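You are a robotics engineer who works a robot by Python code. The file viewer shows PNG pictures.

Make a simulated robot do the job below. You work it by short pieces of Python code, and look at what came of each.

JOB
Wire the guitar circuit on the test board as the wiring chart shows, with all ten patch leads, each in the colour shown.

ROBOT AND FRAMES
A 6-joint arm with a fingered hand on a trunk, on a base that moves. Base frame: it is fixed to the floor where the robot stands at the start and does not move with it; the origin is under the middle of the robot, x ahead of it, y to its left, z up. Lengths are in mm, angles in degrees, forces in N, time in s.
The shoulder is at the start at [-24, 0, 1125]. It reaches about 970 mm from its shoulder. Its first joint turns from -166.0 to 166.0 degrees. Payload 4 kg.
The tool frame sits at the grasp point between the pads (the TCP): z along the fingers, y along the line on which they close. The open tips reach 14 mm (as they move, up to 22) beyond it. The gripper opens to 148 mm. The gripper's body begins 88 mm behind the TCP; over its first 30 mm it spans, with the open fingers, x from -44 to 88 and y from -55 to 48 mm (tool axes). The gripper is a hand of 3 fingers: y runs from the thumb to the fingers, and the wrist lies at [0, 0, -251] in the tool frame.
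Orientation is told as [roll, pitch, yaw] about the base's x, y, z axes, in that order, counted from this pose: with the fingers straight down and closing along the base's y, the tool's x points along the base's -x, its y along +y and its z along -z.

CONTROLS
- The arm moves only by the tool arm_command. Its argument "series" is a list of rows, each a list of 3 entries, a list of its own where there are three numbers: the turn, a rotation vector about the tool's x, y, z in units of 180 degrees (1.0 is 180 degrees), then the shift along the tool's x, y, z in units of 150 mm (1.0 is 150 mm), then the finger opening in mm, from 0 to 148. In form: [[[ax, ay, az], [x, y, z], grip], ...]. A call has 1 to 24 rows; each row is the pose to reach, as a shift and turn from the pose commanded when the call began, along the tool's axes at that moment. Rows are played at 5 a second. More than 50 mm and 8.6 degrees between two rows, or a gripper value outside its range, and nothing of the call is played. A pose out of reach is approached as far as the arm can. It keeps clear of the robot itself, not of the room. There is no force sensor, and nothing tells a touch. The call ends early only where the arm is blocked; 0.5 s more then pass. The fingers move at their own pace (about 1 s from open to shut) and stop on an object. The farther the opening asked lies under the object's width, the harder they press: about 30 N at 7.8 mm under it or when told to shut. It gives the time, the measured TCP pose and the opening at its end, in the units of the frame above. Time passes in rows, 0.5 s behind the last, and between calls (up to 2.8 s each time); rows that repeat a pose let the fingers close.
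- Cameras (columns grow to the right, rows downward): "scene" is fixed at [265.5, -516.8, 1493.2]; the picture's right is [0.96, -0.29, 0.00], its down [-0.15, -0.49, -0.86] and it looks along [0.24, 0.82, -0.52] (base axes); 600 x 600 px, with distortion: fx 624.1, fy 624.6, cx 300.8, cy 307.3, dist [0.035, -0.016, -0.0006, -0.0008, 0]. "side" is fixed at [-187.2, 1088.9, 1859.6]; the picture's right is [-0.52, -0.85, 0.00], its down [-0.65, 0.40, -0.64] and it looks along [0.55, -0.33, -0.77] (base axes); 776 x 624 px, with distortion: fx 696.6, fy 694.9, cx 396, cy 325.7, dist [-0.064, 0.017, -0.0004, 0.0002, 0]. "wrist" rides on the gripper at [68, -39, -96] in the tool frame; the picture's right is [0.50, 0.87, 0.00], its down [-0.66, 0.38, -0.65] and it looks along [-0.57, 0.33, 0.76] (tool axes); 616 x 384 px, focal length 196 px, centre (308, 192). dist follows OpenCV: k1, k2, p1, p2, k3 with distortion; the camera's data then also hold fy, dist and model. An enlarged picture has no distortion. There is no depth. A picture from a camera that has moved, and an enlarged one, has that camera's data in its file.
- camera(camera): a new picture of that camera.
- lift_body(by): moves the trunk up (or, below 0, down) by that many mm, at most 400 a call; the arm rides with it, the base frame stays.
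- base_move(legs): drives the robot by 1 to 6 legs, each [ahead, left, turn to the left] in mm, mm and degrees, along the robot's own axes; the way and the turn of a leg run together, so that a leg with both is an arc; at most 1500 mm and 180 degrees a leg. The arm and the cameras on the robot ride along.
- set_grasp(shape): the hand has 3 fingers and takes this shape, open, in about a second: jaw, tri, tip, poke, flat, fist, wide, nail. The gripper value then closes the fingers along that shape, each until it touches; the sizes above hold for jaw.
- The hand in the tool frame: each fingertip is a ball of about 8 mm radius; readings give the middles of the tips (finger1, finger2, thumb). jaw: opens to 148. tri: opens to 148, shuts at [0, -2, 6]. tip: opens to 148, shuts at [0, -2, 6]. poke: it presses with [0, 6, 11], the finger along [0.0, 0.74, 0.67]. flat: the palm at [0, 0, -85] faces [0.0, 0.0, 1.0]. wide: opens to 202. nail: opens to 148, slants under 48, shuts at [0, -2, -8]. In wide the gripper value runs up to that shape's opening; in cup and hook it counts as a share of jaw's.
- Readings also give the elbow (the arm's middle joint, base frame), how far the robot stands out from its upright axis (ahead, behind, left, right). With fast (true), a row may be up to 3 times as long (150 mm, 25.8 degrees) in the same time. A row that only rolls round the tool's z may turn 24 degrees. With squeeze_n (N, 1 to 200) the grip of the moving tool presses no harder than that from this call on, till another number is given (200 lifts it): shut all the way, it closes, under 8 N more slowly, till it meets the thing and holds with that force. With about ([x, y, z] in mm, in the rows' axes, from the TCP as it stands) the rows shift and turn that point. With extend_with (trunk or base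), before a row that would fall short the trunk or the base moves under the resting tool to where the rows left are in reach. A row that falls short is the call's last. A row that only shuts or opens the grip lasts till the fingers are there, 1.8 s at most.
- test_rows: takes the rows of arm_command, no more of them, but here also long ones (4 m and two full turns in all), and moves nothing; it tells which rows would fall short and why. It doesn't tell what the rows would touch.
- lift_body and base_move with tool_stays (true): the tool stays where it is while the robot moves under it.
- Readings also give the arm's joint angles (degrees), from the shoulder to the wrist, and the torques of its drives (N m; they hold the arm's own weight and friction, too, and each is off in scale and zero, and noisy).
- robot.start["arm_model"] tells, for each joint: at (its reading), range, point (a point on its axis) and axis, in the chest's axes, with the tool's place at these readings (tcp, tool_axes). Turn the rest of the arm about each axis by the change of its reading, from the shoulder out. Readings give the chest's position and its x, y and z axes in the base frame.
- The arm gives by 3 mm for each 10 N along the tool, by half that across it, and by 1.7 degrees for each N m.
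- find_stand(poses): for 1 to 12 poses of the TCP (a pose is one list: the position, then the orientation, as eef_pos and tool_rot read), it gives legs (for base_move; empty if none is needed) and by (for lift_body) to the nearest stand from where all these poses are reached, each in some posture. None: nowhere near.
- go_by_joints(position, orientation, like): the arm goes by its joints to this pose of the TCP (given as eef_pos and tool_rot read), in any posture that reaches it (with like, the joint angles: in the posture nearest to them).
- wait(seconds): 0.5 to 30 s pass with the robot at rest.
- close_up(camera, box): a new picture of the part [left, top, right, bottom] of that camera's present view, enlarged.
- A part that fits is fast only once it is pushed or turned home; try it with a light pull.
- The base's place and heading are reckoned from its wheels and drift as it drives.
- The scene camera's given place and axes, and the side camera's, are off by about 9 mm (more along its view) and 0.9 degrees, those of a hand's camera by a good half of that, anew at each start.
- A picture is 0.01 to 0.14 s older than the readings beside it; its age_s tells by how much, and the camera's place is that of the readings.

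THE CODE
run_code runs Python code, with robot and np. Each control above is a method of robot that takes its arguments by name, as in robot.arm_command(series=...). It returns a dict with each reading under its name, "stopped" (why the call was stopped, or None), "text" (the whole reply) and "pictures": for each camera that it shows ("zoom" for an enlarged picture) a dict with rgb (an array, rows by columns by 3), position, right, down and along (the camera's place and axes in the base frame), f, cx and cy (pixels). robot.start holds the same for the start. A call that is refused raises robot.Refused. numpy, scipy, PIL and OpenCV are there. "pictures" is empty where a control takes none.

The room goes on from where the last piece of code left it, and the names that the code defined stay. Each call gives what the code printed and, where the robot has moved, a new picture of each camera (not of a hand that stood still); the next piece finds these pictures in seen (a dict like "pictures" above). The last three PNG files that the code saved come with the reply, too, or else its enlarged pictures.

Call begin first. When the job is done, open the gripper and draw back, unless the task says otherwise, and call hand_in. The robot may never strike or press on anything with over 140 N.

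Request:
begin()

```text
The code runs in /workdir/runs/start0.
t: 0.0
eef_pos: [223.4, 358.7, 1196.3]
tool_rot: [0.0, 0.1, 0.0]
finger_gap: 148.1
shape: jaw
fingertips: [[70.8, 40.8, 5.9], [-71.3, 40.6, 6.0], [0.6, -81.8, 6.1]]
joint angles: [-60.5, 4.1, 0.0, 95.3, -6.8, 76.9, -28.1]
joint torques: [-1.31, -11.15, 0.38, -8.73, 0.0, 0.08, -0.06]
elbow: [55.8, 56.9, 1490.7]
trunk travel left (down, up): [-275.0, 42.0]
robot x, y, heading: [0.0, 0.5, -0.1]
stands out: [306.0, 278.0, 411.0, 260.0]
chest position: [-54.2, 1.5, 1130.4]
chest axes: [[0.9912, 0.0, -0.1322], [0.0, 1.0, 0.0], [0.1322, 0.0, 0.9912]]
at 0 s; pictures: scene, wrist, side
```

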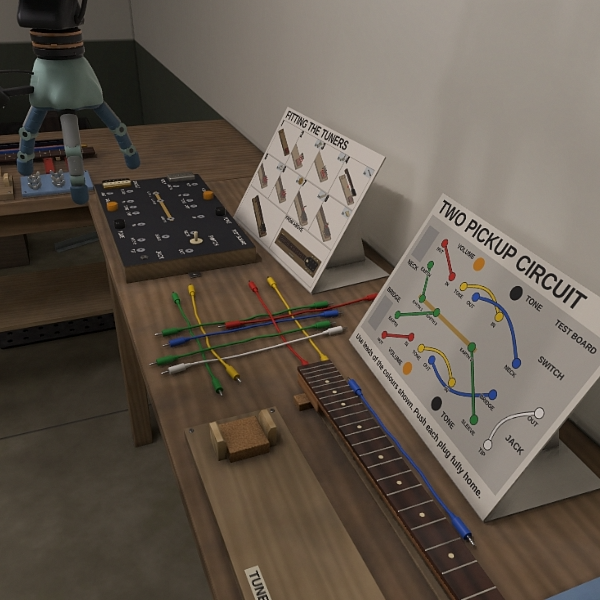

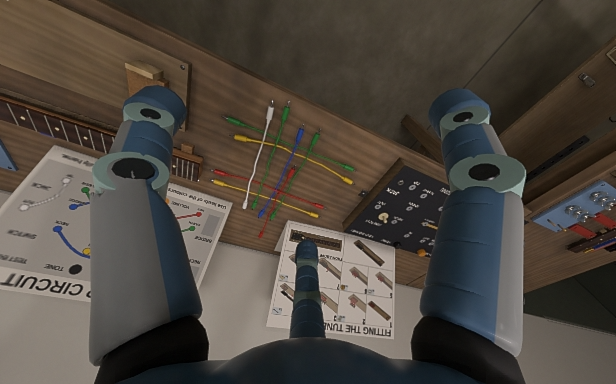

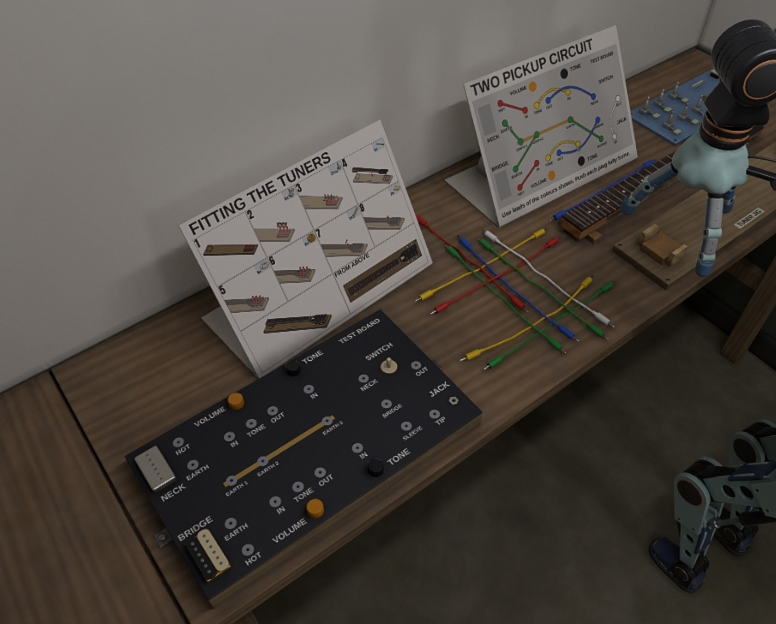

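```python
import pprint
for k,v in robot.start.items():
    if k!='pictures': print(k, v)
for k,v in robot.start['pictures'].items():
    print(k,{a:b for a,b in v.items() if a!='rgb'})
from PIL import Image
def save(p,name): Image.fromarray(p['rgb']).save(name)
r=robot.close_up(camera='scene',box=[340,180,600,530]); save(r['pictures']['zoom'],'a.png')
print({a:b for a,b in r['pictures']['zoom'].items() if a!='rgb'}, r['pictures']['zoom']['rgb'].shape)
r=robot.close_up(camera='side',box=[450,20,650,230]); save(r['pictures']['zoom'],'b.png')
r=robot.close_up(camera='side',box=[110,300,500,620]); save(r['pictures']['zoom'],'c.png')
```

```text
stopped None
text t: 0.0
eef_pos: [223.4, 358.7, 1196.3]
tool_rot: [0.0, 0.1, 0.0]
finger_gap: 148.1
shape: jaw
fingertips: [[70.8, 40.8, 5.9], [-71.3, 40.6, 6.0], [0.6, -81.8, 6.1]]
joint angles: [-60.5, 4.1, 0.0, 95.3, -6.8, 76.9, -28.1]
joint torques: [-1.31, -11.15, 0.38, -8.73, 0.0, 0.08, -0.06]
elbow: [55.8, 56.9, 1490.7]
trunk travel left (down, up): [-275.0, 42.0]
robot x, y, heading: [0.0, 0.5, -0.1]
stands out: [306.0, 278.0, 411.0, 260.0]
chest position: [-54.2, 1.5, 1130.4]
chest axes: [[0.9912, 0.0, -0.1322], [0.0, 1.0, 0.0], [0.1322, 0.0, 0.9912]]
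t 0.0
eef_pos [223.4, 358.7, 1196.3]
tool_rot [0.0, 0.1, 0.0]
finger_gap 148.1
shape jaw
fingertips [[70.8, 40.8, 5.9], [-71.3, 40.6, 6.0], [0.6, -81.8, 6.1]]
joint angles [-60.5, 4.1, 0.0, 95.3, -6.8, 76.9, -28.1]
joint torques [-1.31, -11.15, 0.38, -8.73, 0.0, 0.08, -0.06]
elbow [55.8, 56.9, 1490.7]
trunk travel left (down, up) [-275.0, 42.0]
robot x, y, heading [0.0, 0.5, -0.1]
stands out [306.0, 278.0, 411.0, 260.0]
chest position [-54.2, 1.5, 1130.4]
chest axes [[0.9912, 0.0, -0.1322], [0.0, 1.0, 0.0], [0.1322, 0.0, 0.9912]]
arm_model {'at': [-60.55, 4.1, 0.0, 95.35, -6.81, 76.87, -28.09], 'range': [[-164.0, 164.0], [-84.0, 118.0], [0.0, 0.0], [2.0, 147.0], [-164.0, 164.0], [-115.0, 115.0], [-172.0, 172.0]], 'point': [[30.0, 0.0, -167.5], [30.0, 0.0, 0.0], [34.0, 7.0, 112.0], [61.8, 56.4, 370.7], [118.5, 156.8, 390.1], [232.5, 358.6, 351.5], [241.8, 358.6, 282.1]], 'axis': [[0.0, 0.0, -1.0], [-0.8708, 0.4917, 0.0], [0.0, 0.0, 0.0], [-0.8708, 0.4917, 0.0], [0.485, 0.859, -0.1642], [-0.8742, 0.4712, -0.117], [0.1327, 0.0, -0.9912]], 'slides': [False, False, False, False, False, False, False], 'tcp': [265.8, 358.7, 103.0], 'tool_axes': [[-0.9912, 0.0005, -0.1327], [0.0004, 1.0, 0.0001], [0.1327, 0.0, -0.9912]]}
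scene {'position': array([ 265.5, -516.8, 1493.2]), 'right': array([ 0.9584, -0.2854,  0.    ]), 'down': array([-0.1472, -0.4942, -0.8568]), 'along': array([ 0.2445,  0.8211, -0.5157]), 'f': 624.1, 'cx': 300.8, 'cy': 307.3, 'fy': 624.6, 'dist': array([ 0.035 , -0.016 , -0.0006, -0.0008,  0.    ]), 'model': 'radial', 'age_s': 0.027}
wrist {'position': array([ 155.7,  319.7, 1291.5]), 'right': array([-0.4993,  0.8665, -0.0013]), 'down': array([0.6545, 0.3783, 0.6545]), 'along': array([ 0.5676,  0.326 , -0.756 ]), 'f': 196.4, 'cx': 308.0, 'cy': 192.0, 'age_s': 0.028}
side {'position': array([-187.2, 1088.9, 1859.6]), 'right': array([-0.5188, -0.8549,  0.    ]), 'down': array([-0.6546,  0.3973, -0.6431]), 'along': array([ 0.5498, -0.3337, -0.7658]), 'f': 696.6, 'cx': 396.0, 'cy': 325.7, 'fy': 694.9, 'dist': array([-0.064 ,  0.017 , -0.0004,  0.0002,  0.    ]), 'model': 'radial', 'age_s': 0.031}
{'position': array([ 265.5, -516.8, 1493.2]), 'right': array([ 0.9584, -0.2854,  0.    ]), 'down': array([-0.1472, -0.4942, -0.8568]), 'along': array([ 0.2445,  0.8211, -0.5157]), 'f': 1073.8, 'cx': 72.6, 'cy': 218.4, 'age_s': 0.027} (600, 600, 3)
at 0 s; pictures: a.png, b.png, c.png
```

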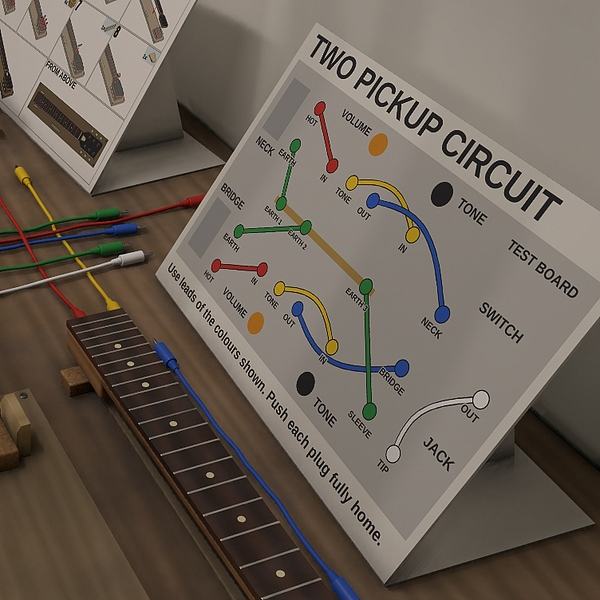

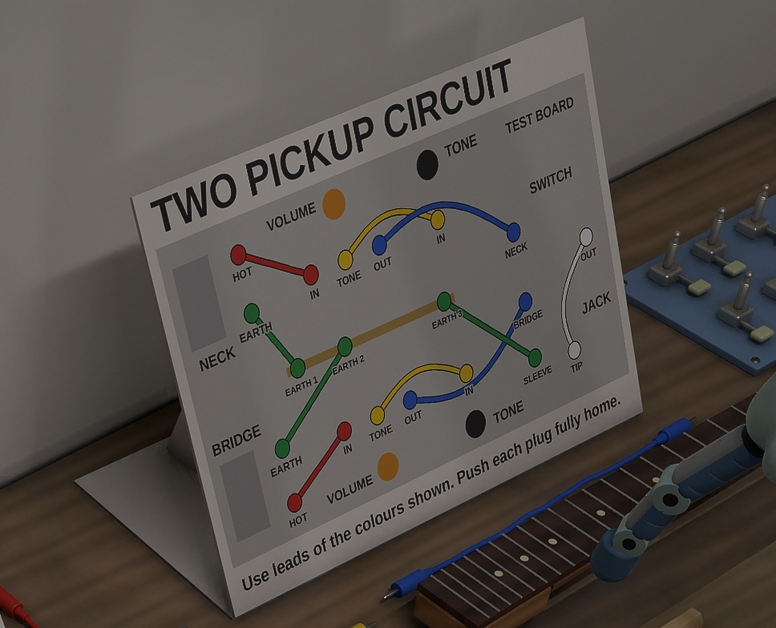

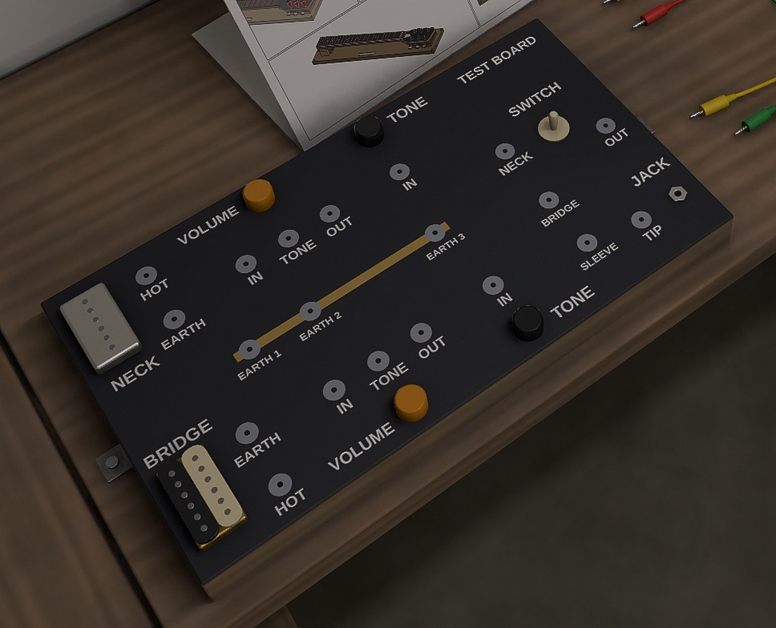

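```python
r=robot.close_up(camera='side',box=[400,190,630,390]); save(r['pictures']['zoom'],'a.png')
r=robot.close_up(camera='scene',box=[140,220,390,430]); save(r['pictures']['zoom'],'b.png')
r=robot.close_up(camera='scene',box=[80,130,280,300]); save(r['pictures']['zoom'],'c.png')
```

```text
at 0 s; pictures: a.png, b.png, c.png
```

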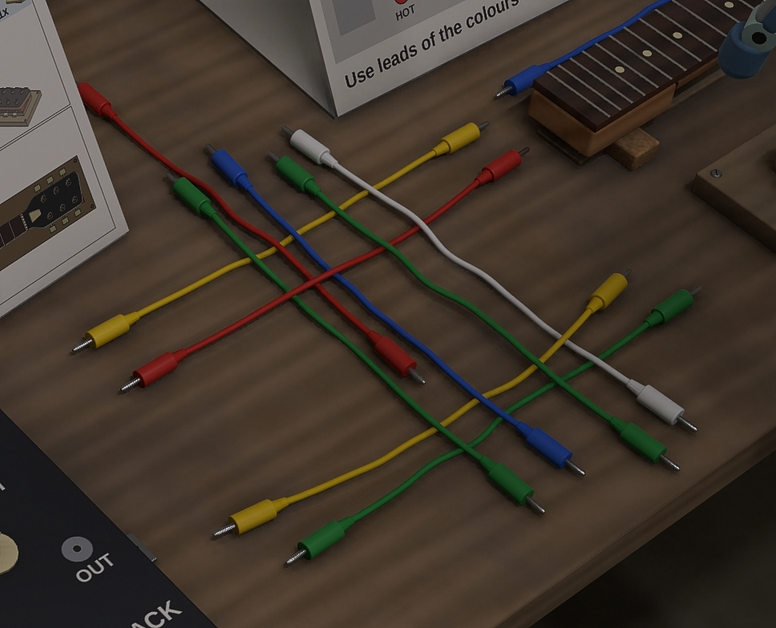

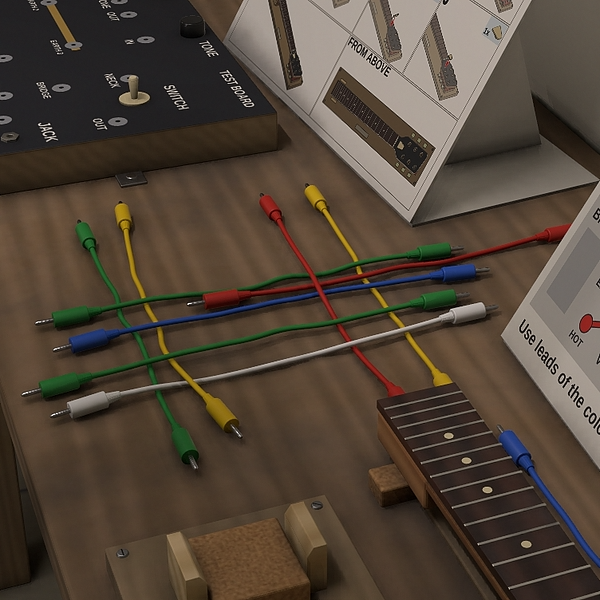

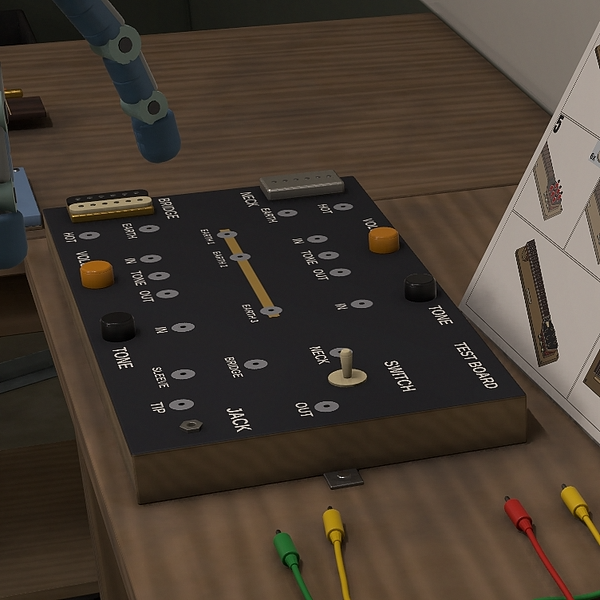

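```python
lib = r'''
import numpy as np, cv2
from PIL import Image, ImageDraw
from scipy.spatial.transform import Rotation as Rot
np.set_printoptions(precision=2, suppress=True, linewidth=160)
R0=np.diag([-1.,1,-1])
def rpy2R(r): return Rot.from_euler('xyz',r,degrees=True).as_matrix()@R0
def R2rpy(R): return Rot.from_matrix(R@R0).as_euler('xyz',degrees=True)
def unit(v): v=np.array(v,float); return v/np.linalg.norm(v)
def camR(c):
    M=np.array([c['right'],c['down'],c['along']],float)
    u,s,vt=np.linalg.svd(M); return u@vt
def ray(c,uv):
    K=np.array([[c['f'],0,c['cx']],[0,c.get('fy',c['f']),c['cy']],[0,0,1.]])
    d=np.array(c.get('dist',np.zeros(5)),float)
    p=cv2.undistortPoints(np.array(uv,float).reshape(1,1,2),K,d).ravel()
    return np.array(c['position'],float), unit(camR(c).T@np.array([p[0],p[1],1.]))
def proj(c,P):
    P=np.array(P,float); one=P.ndim==1
    q=(P.reshape(-1,3)-c['position'])@camR(c).T
    K=np.array([[c['f'],0,c['cx']],[0,c.get('fy',c['f']),c['cy']],[0,0,1.]])
    d=np.array(c.get('dist',np.zeros(5)),float)
    p=cv2.projectPoints(q,np.zeros(3),np.zeros(3),K,d)[0].reshape(-1,2)
    return p[0] if one else p
def tri(obs):
    A=np.zeros((3,3));b=np.zeros(3);rs=[ray(c,uv) for c,uv in obs]
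    for o,d in rs:
        M=np.eye(3)-np.outer(d,d);A+=M;b+=M@o
    P=np.linalg.solve(A,b)
    return P,np.array([np.linalg.norm(np.cross(P-o,d)) for o,d in rs])
def onz(c,uv,z):
    o,d=ray(c,uv); return o+d*(z-o[2])/d[2]
def save(p,name):
    a=p['rgb'] if isinstance(p,dict) else p
    Image.fromarray(np.asarray(a,np.uint8)).save(name)
def meta(p): return {a:b for a,b in p.items() if a!='rgb'}
'''
open('lib.py','w').write(lib); exec(lib)
def zoom(cam,box): return robot.close_up(camera=cam,box=[int(round(b)) for b in box])['pictures']['zoom']
zs=zoom('side',[110,300,500,620]); zc=zoom('scene',[80,130,280,300])
sock_side={'nHOT':(146,275),'nEARTH':(174,319),'nIN':(246,264),'nTONE':(288,238),'nOUT':(330,213),'ntIN':(399,172),'sNECK':(505,151),'sOUT':(605,125),'sBRIDGE':(549,200),'TIP':(641,219),'SLEEVE':(587,242),'E3':(435,232),'E2':(310,311),'E1':(249,349),'btIN':(493,285),'bOUT':(421,332),'bTONE':(378,361),'bIN':(334,390),'bEARTH':(247,433),'bHOT':(280,484)}
sock_scene={'nHOT':(343,207),'nEARTH':(287,213),'nIN':(317,239),'nTONE':(328,255),'nOUT':(340,272),'ntIN':(361,304),'sNECK':(341,352),'sOUT':(326,406),'sBRIDGE':(255,364),'TIP':(181,405),'SLEEVE':(182,374),'E3':(271,311),'E2':(239,257),'E1':(226,233),'btIN':(182,327),'bOUT':(166,294),'bTONE':(158,276),'bIN':(150,259),'bEARTH':(148,229),'bHOT':(88,236)}
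S0={}
for k in sock_side:
    P,e=tri([(zs,sock_side[k]),(zc,sock_scene[k])]); S0[k]=P; print(k,P,e)
zs2=zoom('side',[400,190,630,390]); zc2=zoom('scene',[140,220,390,430])
for n,a,b in [('white near tip',(696,429),(52,415)),('white near front',(677,414),(70,409)),('white near back',(642,391),(105,400)),('white far tip',(284,128),(498,307)),('green1 tip',(678,470),(23,395)),('blue tip',(583,474),(53,350)),('green2 tip',(543,513),(35,323)),('red tip',(424,382),(187,305)),('yel tip',(630,270),(240,436)),('grn tip',(701,288),(197,469))]:
    print(n,*tri([(zs2,a),(zc2,b)]))
```

```text
nHOT [ 454.54 1091.18  919.09] [5.82 5.82]
nEARTH [ 404.85 1086.01  920.25] [5.59 5.59]
nIN [ 422.12 1018.6   919.32] [5.96 5.96]
nTONE [426.45 979.7  919.43] [6.52 6.52]
nOUT [430.77 940.06 919.21] [6.64 6.64]
ntIN [437.92 872.27 918.16] [7.36 7.36]
sNECK [409.75 784.34 918.59] [7.55 7.55]
sOUT [387.33 695.81 918.88] [8.57 8.57]
sBRIDGE [346.17 777.81 919.73] [7.57 7.57]
TIP [289.76 722.17 920.13] [8.16 8.16]
SLEEVE [293.99 772.37 920.94] [7.86 7.86]
E3 [368.27 873.97 919.6 ] [7.2 7.2]
E2 [354.92 991.98 920.72] [6.38 6.38]
E1 [ 349.01 1045.83  922.3 ] [5.69 5.69]
btIN [299.65 857.57 921.12] [7.1 7.1]
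bOUT [292.27 925.77 921.71] [6.94 6.94]
bTONE [288.1  965.2  921.71] [6.31 6.31]
bIN [ 283.96 1004.09  921.9 ] [6.05 6.05]
bEARTH [ 286.21 1073.36  922.48] [5.67 5.67]
bHOT [ 237.08 1067.91  923.52] [6.02 6.02]
white near tip [291.46 324.53 886.06] [10.43 10.43]
white near front [304.46 327.12 887.08] [11.22 11.22]
white near back [328.73 332.26 886.25] [11.52 11.52]
white far tip [629.92 377.34 880.23] [11.7 11.7]
green1 tip [274.5  353.93 885.23] [10.13 10.13]
blue tip [300.03 403.27 885.51] [10.46 10.46]
green2 tip [290.47 441.6  885.81] [9.95 9.95]
red tip [403.   438.06 884.44] [10.87 10.87]
yel tip [409.16 270.26 884.26] [11.59 11.59]
grn tip [375.06 243.   884.77] [11.01 11.01]
at 0 s; pictures: 009_zoom.png, 010_zoom.png, 011_zoom.png
```

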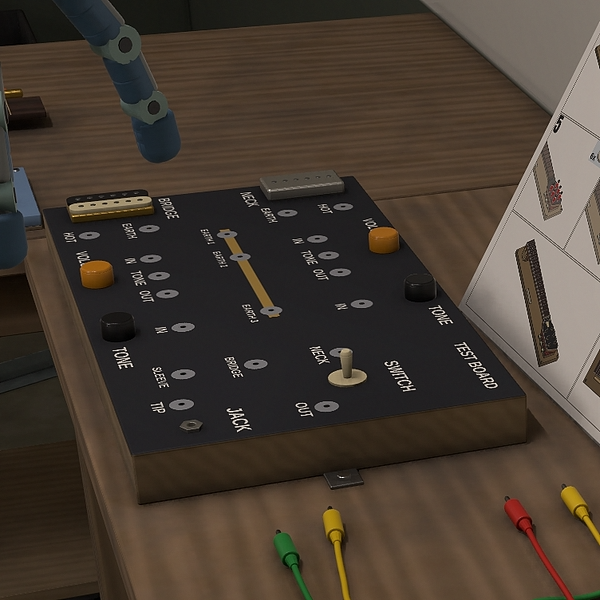

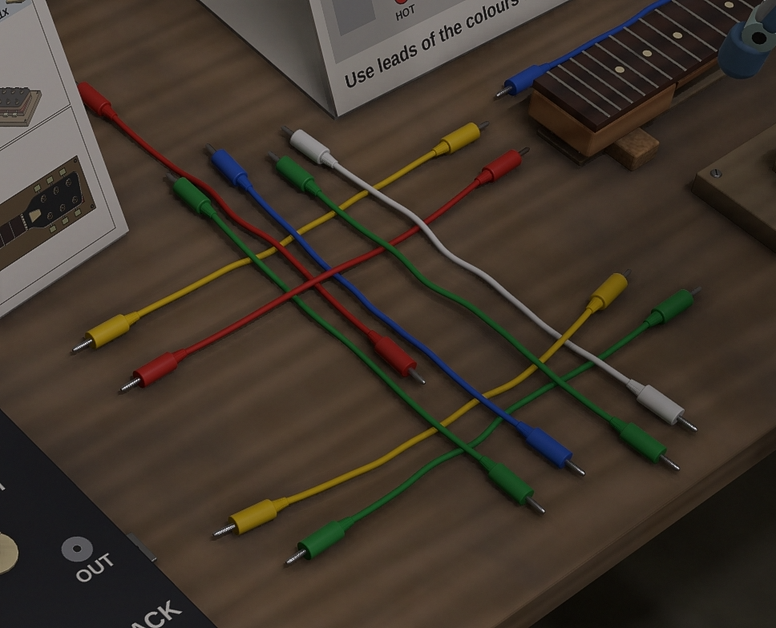

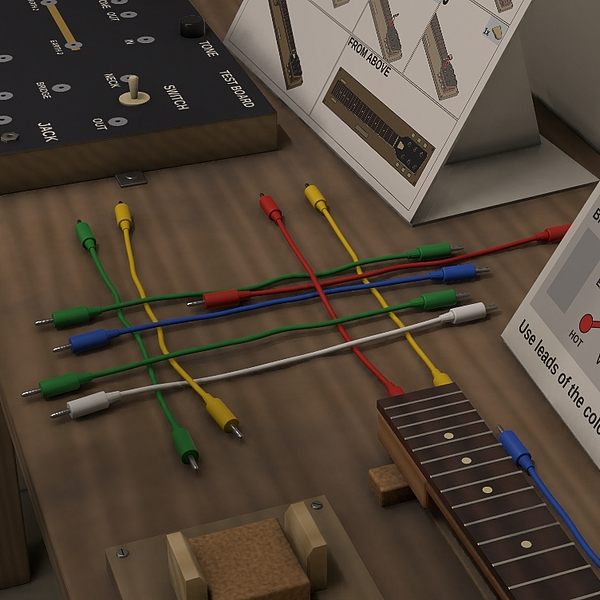

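```python
def grip(g,n=1,**kw): return robot.arm_command(series=[[[0,0,0],[0,0,0],g]]*n,**kw)
ims=[]
for sh in ['jaw','tip','tri','nail']:
    r=robot.set_grasp(shape=sh); print(sh,r['finger_gap'],r['fingertips'])
    row=[]
    for g in [60,40,24,12,0]:
        r=grip(g,2); print(' ',g,r['finger_gap'],r['fingertips'])
        if g in (24,0):
            row.append(zoom('scene',[0,40,180,220])['rgb'][::2,::2] if False else cv2.resize(zoom('scene',[0,40,180,220])['rgb'],(384,384),interpolation=cv2.INTER_AREA))
            row.append(r['pictures']['wrist']['rgb'][:,116:500])
    ims.append(np.hstack(row))
save(np.vstack(ims),'a.png')
print(r['text'])
```

```text
jaw 148.1 [[70.8, 40.8, 5.9], [-71.3, 40.6, 6.0], [0.6, -81.8, 6.1]]
  60 58.8 [[32.3, 18.7, 6.2], [-31.8, 19.1, 5.3], [0.4, -37.7, 5.9]]
  40 39.0 [[24.2, 13.9, 5.8], [-24.1, 13.9, 6.4], [1.7, -26.5, 6.0]]
  24 22.0 [[15.1, 8.7, 5.9], [-15.0, 8.8, 6.0], [-0.2, -19.5, 5.8]]
Traceback (most recent call last):
  File "code4", line 11, in <module>
    row.append(r['pictures']['wrist']['rgb'][:,116:500])
               ~~~~~~~~~~~~~^^^^^^^^^
KeyError: 'wrist'
at 6 s; pictures: scene, wrist, side, 016_zoom.png
```

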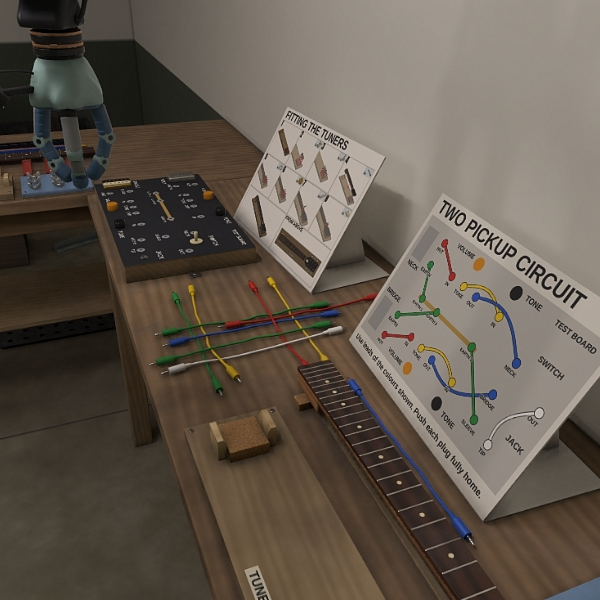

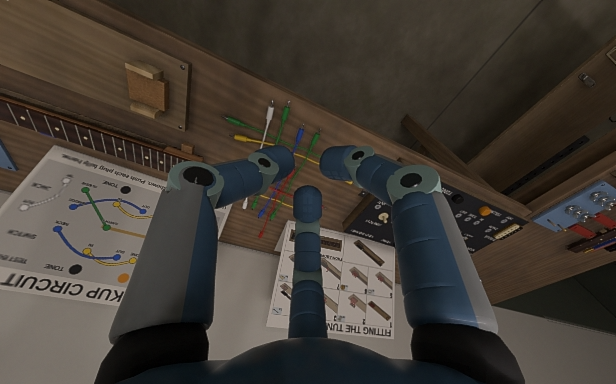

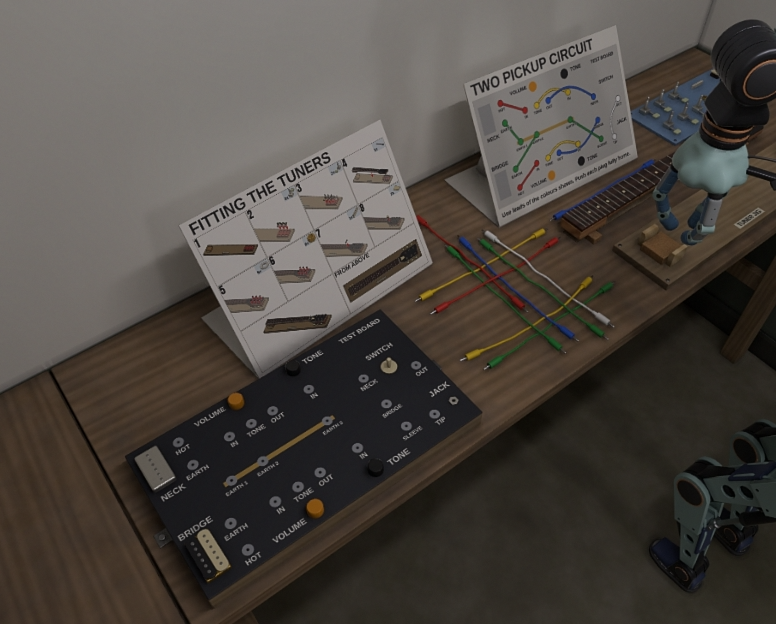

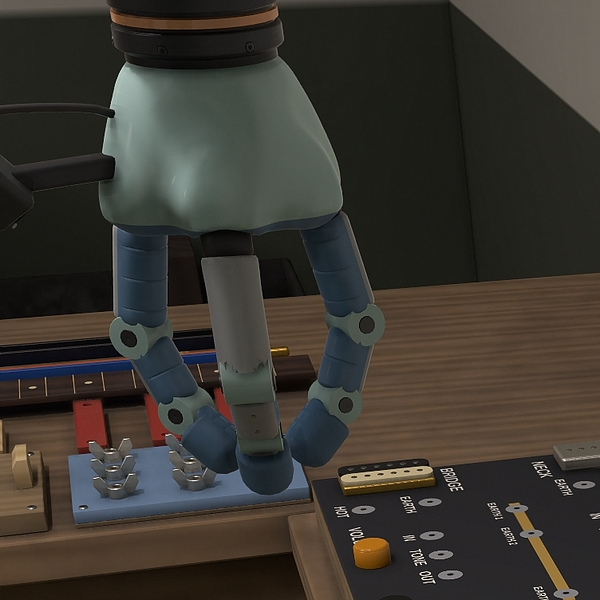

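```python
def cam(c): return robot.camera(camera=c)['pictures'][c]
ims=[]
for sh in ['jaw','tip','tri','nail']:
    r=robot.set_grasp(shape=sh); print(sh,r['finger_gap'],r['fingertips'])
    row=[]
    for g in [60,40,24,12,0]:
        r=grip(g,2); print(' ',g,r['finger_gap'],r['fingertips'])
        if g in (24,0):
            row.append(cv2.resize(zoom('scene',[10,90,130,210])['rgb'],(384,384),interpolation=cv2.INTER_AREA))
            row.append(cam('wrist')['rgb'][:,116:500])
    ims.append(np.hstack(row))
save(np.vstack(ims),'a.png')
print(r['text'])
```

```text
jaw 135.9 [[69.7, 39.7, 5.4], [-71.2, 40.0, 6.3], [-0.4, -80.3, 5.5]]
  60 59.8 [[33.4, 18.6, 6.6], [-32.7, 18.5, 5.1], [0.4, -37.8, 6.8]]
  40 40.1 [[23.4, 13.8, 6.1], [-23.5, 13.7, 6.1], [0.0, -28.2, 5.8]]
  24 24.7 [[16.2, 9.3, 5.2], [-17.0, 9.6, 5.3], [0.5, -19.2, 5.6]]
  12 12.4 [[7.4, 4.7, 3.2], [-7.5, 5.1, 2.7], [-0.1, -8.6, 4.1]]
  0 0.0 [[5.3, 2.5, 5.7], [-4.3, 3.1, 6.2], [-0.4, -5.2, 5.0]]
tip 140.1 [[67.0, 39.2, 7.3], [-66.9, 38.6, 8.6], [-0.4, -78.6, 6.5]]
  60 59.3 [[32.9, 19.4, 5.7], [-33.1, 18.7, 5.9], [0.6, -38.0, 6.0]]
  40 38.2 [[24.0, 14.0, 5.8], [-23.9, 14.7, 5.8], [0.1, -28.2, 5.1]]
  24 21.5 [[9.1, 6.1, 2.7], [-10.4, 5.6, 3.1], [0.6, -13.1, 4.1]]
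  12 11.8 [[12.7, 6.3, 6.1], [-11.3, 7.1, 6.1], [0.0, -14.3, 6.3]]
  0 0.2 [[4.9, 3.0, 6.4], [-5.0, 3.4, 5.6], [-0.1, -4.5, 5.8]]
tri 140.5 [[63.6, 36.3, 8.7], [-64.0, 37.0, 9.0], [-0.6, -78.8, 6.7]]
  60 60.2 [[32.0, 18.7, 6.7], [-31.7, 19.5, 5.9], [-0.3, -37.4, 6.8]]
  40 38.9 [[23.9, 14.2, 6.2], [-23.7, 14.3, 6.3], [0.1, -26.8, 6.6]]
  24 22.6 [[16.0, 9.3, 5.6], [-17.5, 9.8, 6.1], [0.3, -20.1, 6.1]]
  12 11.9 [[12.4, 7.3, 5.9], [-12.7, 7.1, 5.9], [0.2, -13.5, 5.9]]
  0 0.0 [[4.8, 2.6, 5.9], [-4.4, 4.1, 6.3], [-0.3, -5.0, 4.6]]
nail 139.3 [[65.5, 37.5, 9.0], [-64.3, 37.4, 8.9], [0.2, -76.3, 8.6]]
  60 58.5 [[32.0, 19.6, -1.7], [-31.8, 19.4, -1.6], [-0.3, -38.7, -1.1]]
  40 39.1 [[24.6, 13.9, -8.1], [-24.3, 14.2, -7.6], [-0.3, -27.1, -7.9]]
  24 23.2 [[16.3, 10.3, -7.6], [-16.0, 8.9, -7.8], [0.7, -20.3, -8.1]]
  12 11.2 [[10.9, 6.0, -9.5], [-11.3, 6.0, -7.4], [0.0, -12.6, -7.9]]
  0 0.0 [[6.2, 3.6, -7.9], [-4.5, 3.6, -7.0], [0.0, -5.0, -6.7]]
t: 38.3
eef_pos: [223.4, 358.7, 1196.3]
tool_rot: [0.0, 0.1, 0.0]
finger_gap: 0.0
shape: nail
fingertips: [[6.2, 3.6, -7.9], [-4.5, 3.6, -7.0], [0.0, -5.0, -6.7]]
joint angles: [-60.5, 4.1, 0.0, 95.3, -6.8, 76.9, -28.1]
joint torques: [-1.39, -11.16, 0.39, -8.69, 0.01, 0.09, -0.07]
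elbow: [55.8, 56.9, 1490.7]
joints allow a turn about the tool's z of: [200.0, -140.0]
trunk travel left (down, up): [-275.0, 42.0]
robot x, y, heading: [0.0, 0.5, -0.1]
stands out: [280.0, 278.0, 411.0, 260.0]
chest position: [-54.2, 1.5, 1130.4]
chest axes: [[0.9912, 0.0, -0.1322], [0.0, 1.0, 0.0], [0.1322, 0.0, 0.9912]]
at 38 s; pictures: scene, wrist, side, a.png
```

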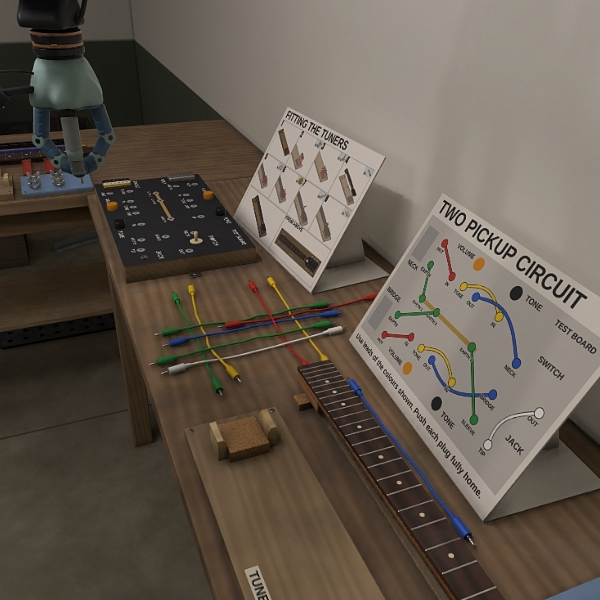

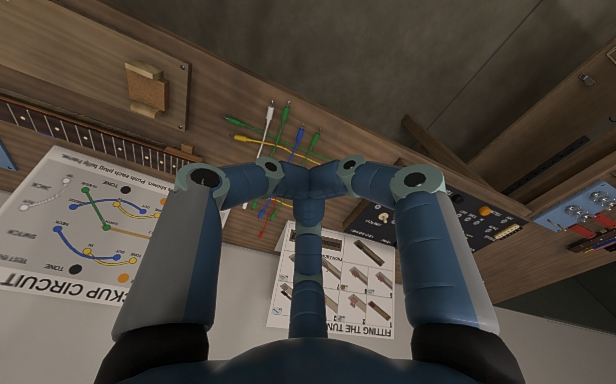

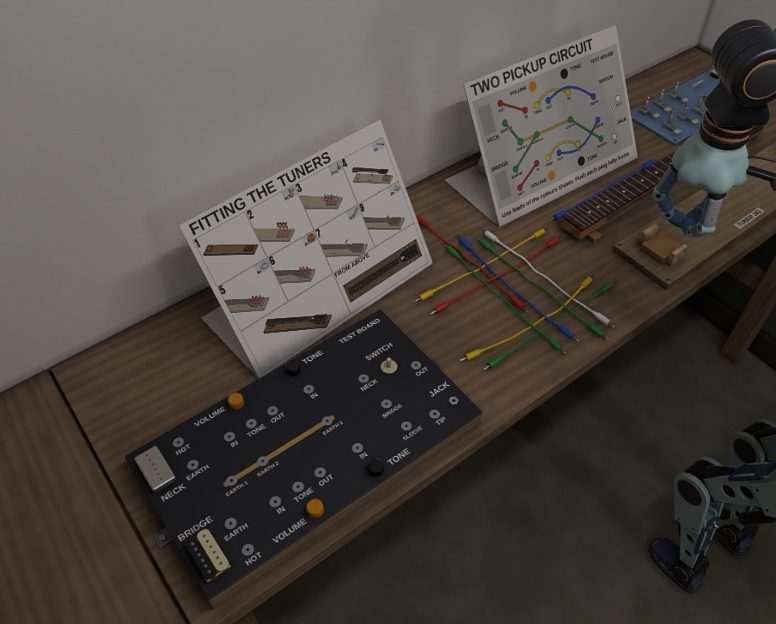

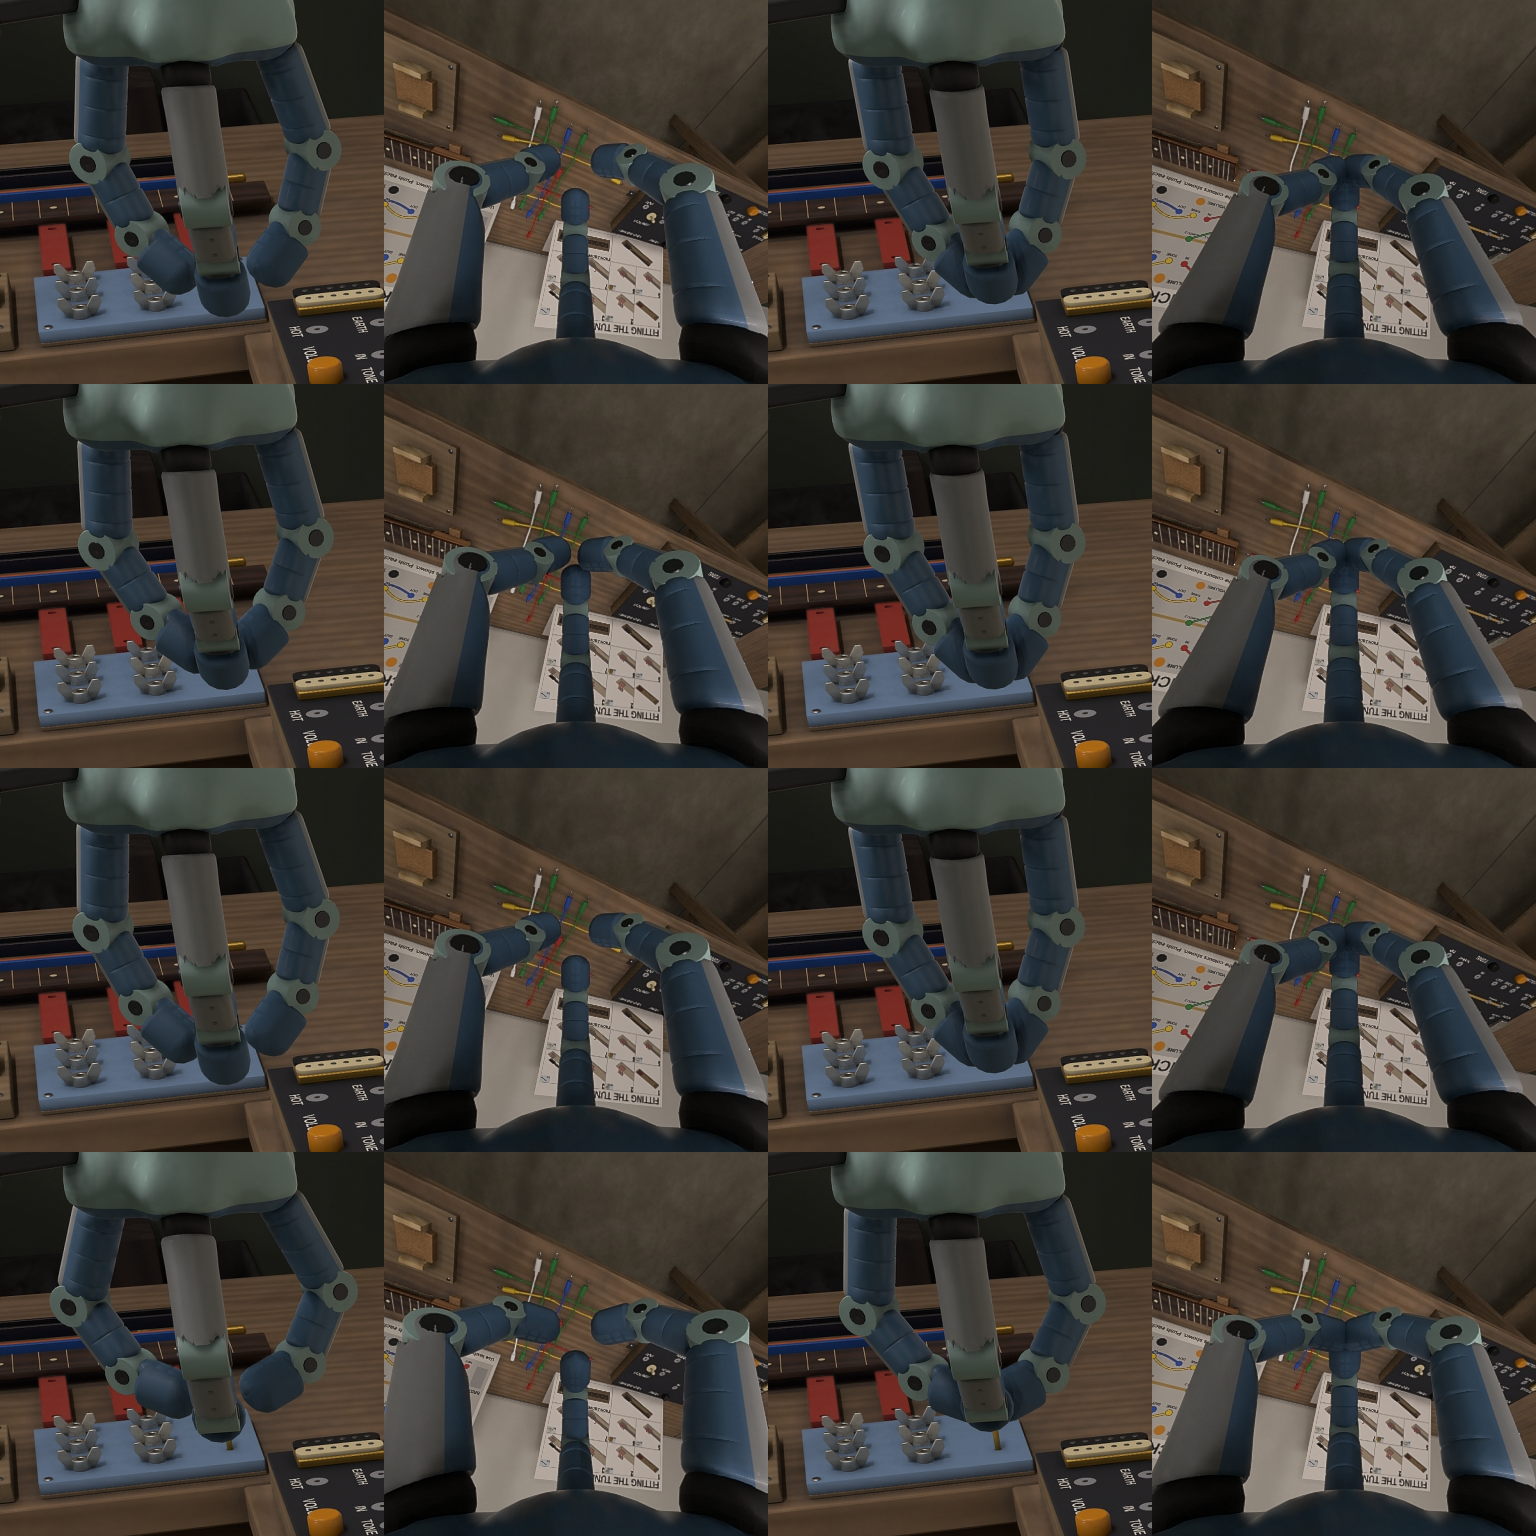

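```python
lib2 = r'''
class ST: pass
st=ST(); st.g=0; st.r=None; st.sq=None
def upd(r):
    st.r=r; st.P=np.array(r['eef_pos'],float); st.R=rpy2R(r['tool_rot']); st.q=np.array(r['joint angles'],float)
    if r.get('stopped'): print('STOPPED:',r['stopped'])
    return r
def sync(): st.Pc=st.P.copy(); st.Rc=st.R.copy()
def interp(P0,Ra,P1,Rb,step,astep):
    rv=Rot.from_matrix(Ra.T@Rb).as_rotvec()
    n=int(max(1,np.ceil(np.linalg.norm(P1-P0)/step-1e-9),np.ceil(np.degrees(np.linalg.norm(rv))/astep-1e-9)))
    return [(P0+(P1-P0)*t,Ra@Rot.from_rotvec(rv*t).as_matrix()) for t in np.arange(1,n+1)/n]
def mkrows(ps):
    return [[(Rot.from_matrix(st.Rc.T@R).as_rotvec()/np.pi).tolist(),(st.Rc.T@(P-st.Pc)/150).tolist(),float(g)] for P,R,g in ps]
def play(ps,**kw):
    # ps: list of (P,R,g) commanded poses
    i=0
    while i<len(ps):
        ch=ps[i:i+24]
        while len(ch)>1 and max(np.degrees(Rot.from_matrix(st.Rc.T@R).magnitude()) for P,R,g in ch)>170: ch=ch[:-1]
        r=upd(robot.arm_command(series=mkrows(ch),**kw)); i+=len(ch)
        st.Pc,st.Rc,st.g=ch[-1][0].copy(),ch[-1][1].copy(),ch[-1][2]
        if r.get('stopped') or np.linalg.norm(st.P-st.Pc)>12:
            print(r['text']); sync(); raise RuntimeError('move fell short')
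    return r
def path(wps,g=None,step=30,astep=7,hold=0,**kw):
    g=st.g if g is None else g
    ps=[];P0,Ra=st.Pc,st.Rc
    for w in wps:
        P1=P0 if w[0] is None else np.array(w[0],float); Rb=Ra if w[1] is None else w[1]
        ps+=[(P,R,g) for P,R in interp(P0,Ra,P1,Rb,step,astep)]; P0,Ra=P1,Rb
    ps+=[ps[-1]]*hold
    return play(ps,**kw)
def move(P=None,R=None,**kw): return path([(P,R)],**kw)
def rel(d,**kw): return move(st.Pc+np.array(d,float),**kw)
def grip(g,n=1,**kw): return play([(st.Pc,st.Rc,g)]*n,**kw)
def err(): return st.P-st.Pc, np.degrees(Rot.from_matrix(st.R@st.Rc.T).as_rotvec())
def show():
    r=st.r; print('t',r['t'],'P',r['eef_pos'],'rpy',r['tool_rot'],'gap',r['finger_gap'],'err',*err()); print('  tips',r['fingertips'],'q',r['joint angles'])
def cam(c): return robot.camera(camera=c)['pictures'][c]
def zoom(c,box): return robot.close_up(camera=c,box=[int(round(b)) for b in box])['pictures']['zoom']
AM=robot.start['arm_model']; JI=[0,1,3,4,5,6]
def fk_chest(q,pts=False):
    T=np.eye(4); out=[]
    for i in JI:
        a=unit(AM['axis'][i]);p=np.array(AM['point'][i]); out.append(T[:3,:3]@p+T[:3,3])
        Rm=Rot.from_rotvec(a*np.radians(q[i]-AM['at'][i])).as_matrix()
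        A=np.eye(4);A[:3,:3]=Rm;A[:3,3]=p-Rm@p;T=T@A
    u,s,vt=np.linalg.svd(np.array(AM['tool_axes']).T)
    P=T[:3,:3]@np.array(AM['tcp'])+T[:3,3];R=T[:3,:3]@(u@vt)
    return (P,R,np.array(out)) if pts else (P,R)
def chest(): return np.array(st.r['chest position']),np.array(st.r['chest axes']).T
def fk(q,ch=None):
    c,C=ch or chest();P,R,pts=fk_chest(q,True);return c+C@P,C@R,pts@C.T+c
from scipy.optimize import least_squares
QLO=np.array([r[0] for r in AM['range']])[JI];QHI=np.array([r[1] for r in AM['range']])[JI]
def ik(P,R,q0=None,ch=None):
    q0=st.q if q0 is None else q0
    def full(x): q=np.zeros(7);q[JI]=x;return q
    def f(x):
        p,r,_=fk(full(x),ch);return np.r_[p-P,200*Rot.from_matrix(r@R.T).as_rotvec()]
    s=least_squares(f,np.clip(q0[JI],QLO+.1,QHI-.1),bounds=(QLO,QHI),max_nfev=40)
    return full(s.x),np.linalg.norm(s.fun)
'''
open('lib2.py','w').write(lib2); exec(lib2)
upd(robot.set_grasp(shape='tri')); st.g=148; sync(); show()
print(fk(st.q))
sd=seen['side']; sc=seen['scene']
for uv in [(230,624),(500,425),(700,283)]: print('edge side',onz(sd,uv,878))
for uv in [(88,205),(150,400),(213,598)]: print('edge scene',onz(sc,uv,878))
print('tuner chart', [tri([(sd,a),(sc,b)])[0] for a,b in [((181,226),(288,107)),((381,121),(386,156)),((431,264),(307,294))]], onz(sd,(256,378),878))
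print('circuit chart', [tri([(sd,a),(sc,b)])[0] for a,b in [((464,82),(443,193)),((501,224),(347,342)),((636,156),(484,521))]])
print('blue', onz(sd,(557,214),885), onz(sc,(353,385),885), onz(sc,(462,530),885))
print('foot',onz(sd,(655,545),20),onz(sd,(700,585),20))
```

```text
t 39.2 P [223.4, 358.7, 1196.3] rpy [0.0, 0.1, 0.0] gap 144.6 err [0. 0. 0.] [0. 0. 0.]
  tips [[67.6, 39.5, 6.6], [-67.6, 39.3, 7.2], [0.4, -79.2, 7.6]] q [-60.5, 4.1, 0.0, 95.3, -6.8, 76.9, -28.1]
(array([ 223.24,  360.1 , 1197.61]), array([[-1.,  0.,  0.],
       [ 0.,  1.,  0.],
       [-0.,  0., -1.]]), array([[ -46.61,    1.5 ,  960.41],
       [ -24.46,    1.5 , 1126.43],
       [  56.11,   57.87, 1489.66],
       [ 114.97,  158.21, 1501.48],
       [ 223.08,  359.94, 1448.33],
       [ 223.13,  359.96, 1378.31]]))
edge side [ 178.65 1132.53  878.  ]
edge side [245.63 625.85 878.  ]
edge side [301.47  93.74 878.  ]
edge scene [ 173.18 1115.96  878.  ]
edge scene [257.73 265.21 878.  ]
edge scene [294.34 -90.07 878.  ]
tuner chart [array([ 674.49,  954.49, 1134.72]), array([ 753.95,  547.07, 1134.1 ]), array([599.12, 522.38, 879.11])] [542.02 930.61 878.  ]
circuit chart [array([ 773.3 ,  348.93, 1135.72]), array([617.23, 336.11, 882.41]), array([644.78, -76.35, 881.76])]
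blue [600.57 210.84 885.  ] [564.95 202.43 885.  ] [591.01 -92.05 885.  ]
foot [85.89 87.66 20.  ] [-60.92  64.25  20.  ]
at 39 s; pictures: scene, wrist, side
```

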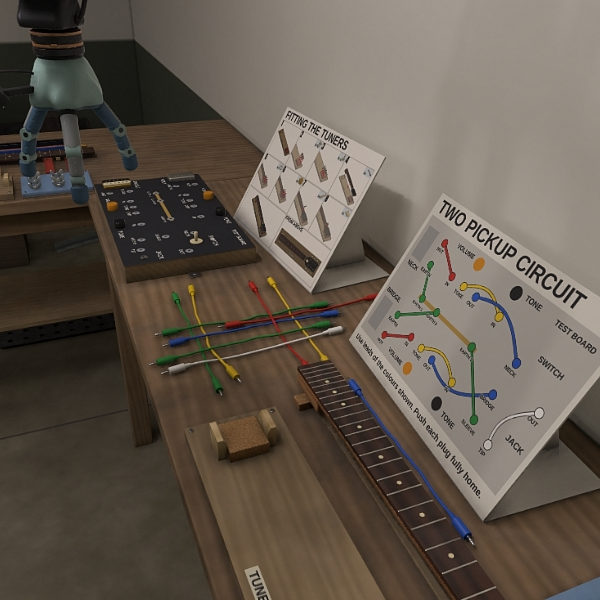

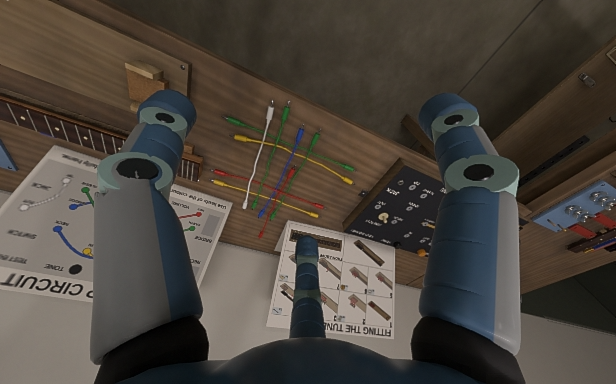

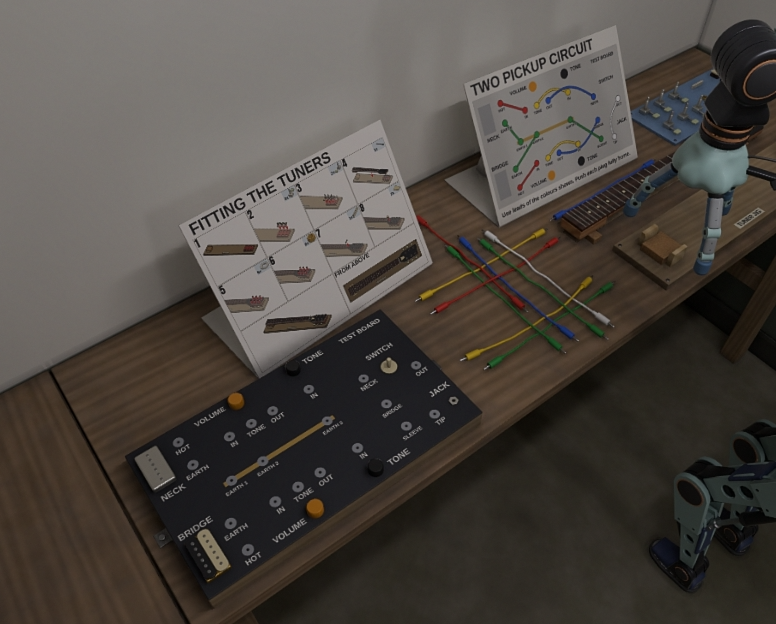

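```python
r=upd(robot.base_move(legs=[[0,330,0]])); sync(); print(r['text'])
```

```text
t: 42.8
eef_pos: [224.5, 696.0, 1196.6]
tool_rot: [0.0, 0.1, -0.1]
finger_gap: 146.9
shape: tri
fingertips: [[71.2, 40.8, 6.1], [-70.7, 40.7, 5.3], [0.1, -81.9, 5.8]]
joint angles: [-60.5, 4.1, 0.0, 95.3, -6.8, 76.9, -28.1]
joint torques: [-1.31, -11.44, 0.36, -8.37, 0.07, 0.03, -0.1]
elbow: [56.1, 393.2, 1489.6]
trunk travel left (down, up): [-275.0, 42.0]
robot x, y, heading: [-0.6, 332.1, -0.0]
stands out: [306.0, 278.0, 411.0, 260.0]
chest position: [-52.8, 337.8, 1129.5]
chest axes: [[0.9912, -0.0005, -0.1322], [0.0005, 1.0, 0.0004], [0.1322, -0.0005, 0.9912]]
at 43 s; pictures: scene, wrist, side
```

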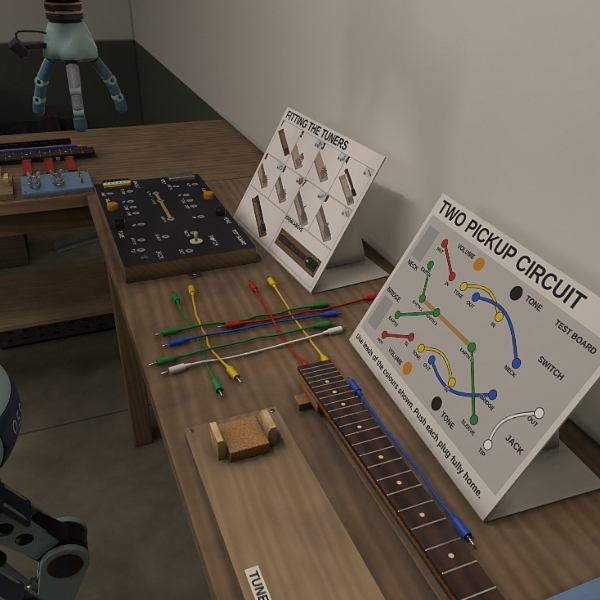

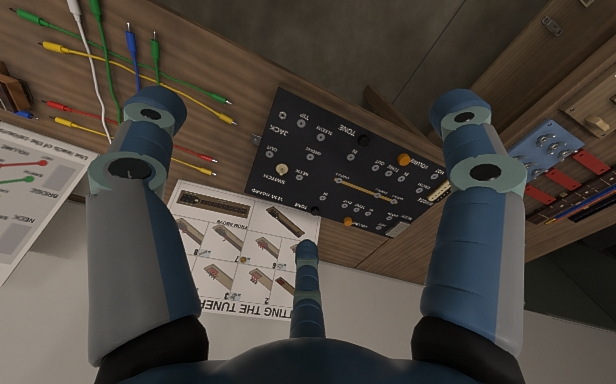

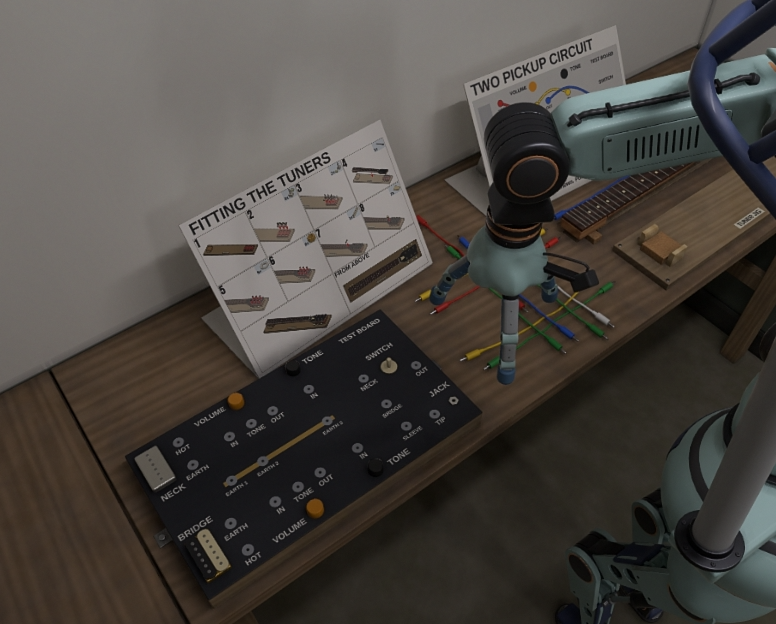

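```python
r=upd(robot.base_move(legs=[[0,260,0]])); r=upd(robot.wait(seconds=2)); sync(); print(r['text'])
```

```text
t: 47.8
eef_pos: [226.5, 958.3, 1197.1]
tool_rot: [0.0, 0.1, -0.1]
finger_gap: 146.9
shape: tri
fingertips: [[71.2, 40.8, 6.1], [-70.7, 40.7, 5.3], [0.1, -81.9, 5.8]]
joint angles: [-60.5, 4.1, 0.0, 95.3, -6.8, 76.9, -28.1]
joint torques: [-1.38, -11.14, 0.55, -8.63, -0.02, 0.11, -0.05]
elbow: [59.1, 657.0, 1490.5]
trunk travel left (down, up): [-275.0, 42.0]
robot x, y, heading: [4.7, 598.2, -0.0]
stands out: [306.0, 278.0, 412.0, 260.0]
chest position: [-52.5, 598.7, 1129.3]
chest axes: [[0.9912, -0.0019, -0.1322], [0.0019, 1.0, 0.0], [0.1322, -0.0003, 0.9912]]
at 48 s; pictures: scene, wrist, side
```

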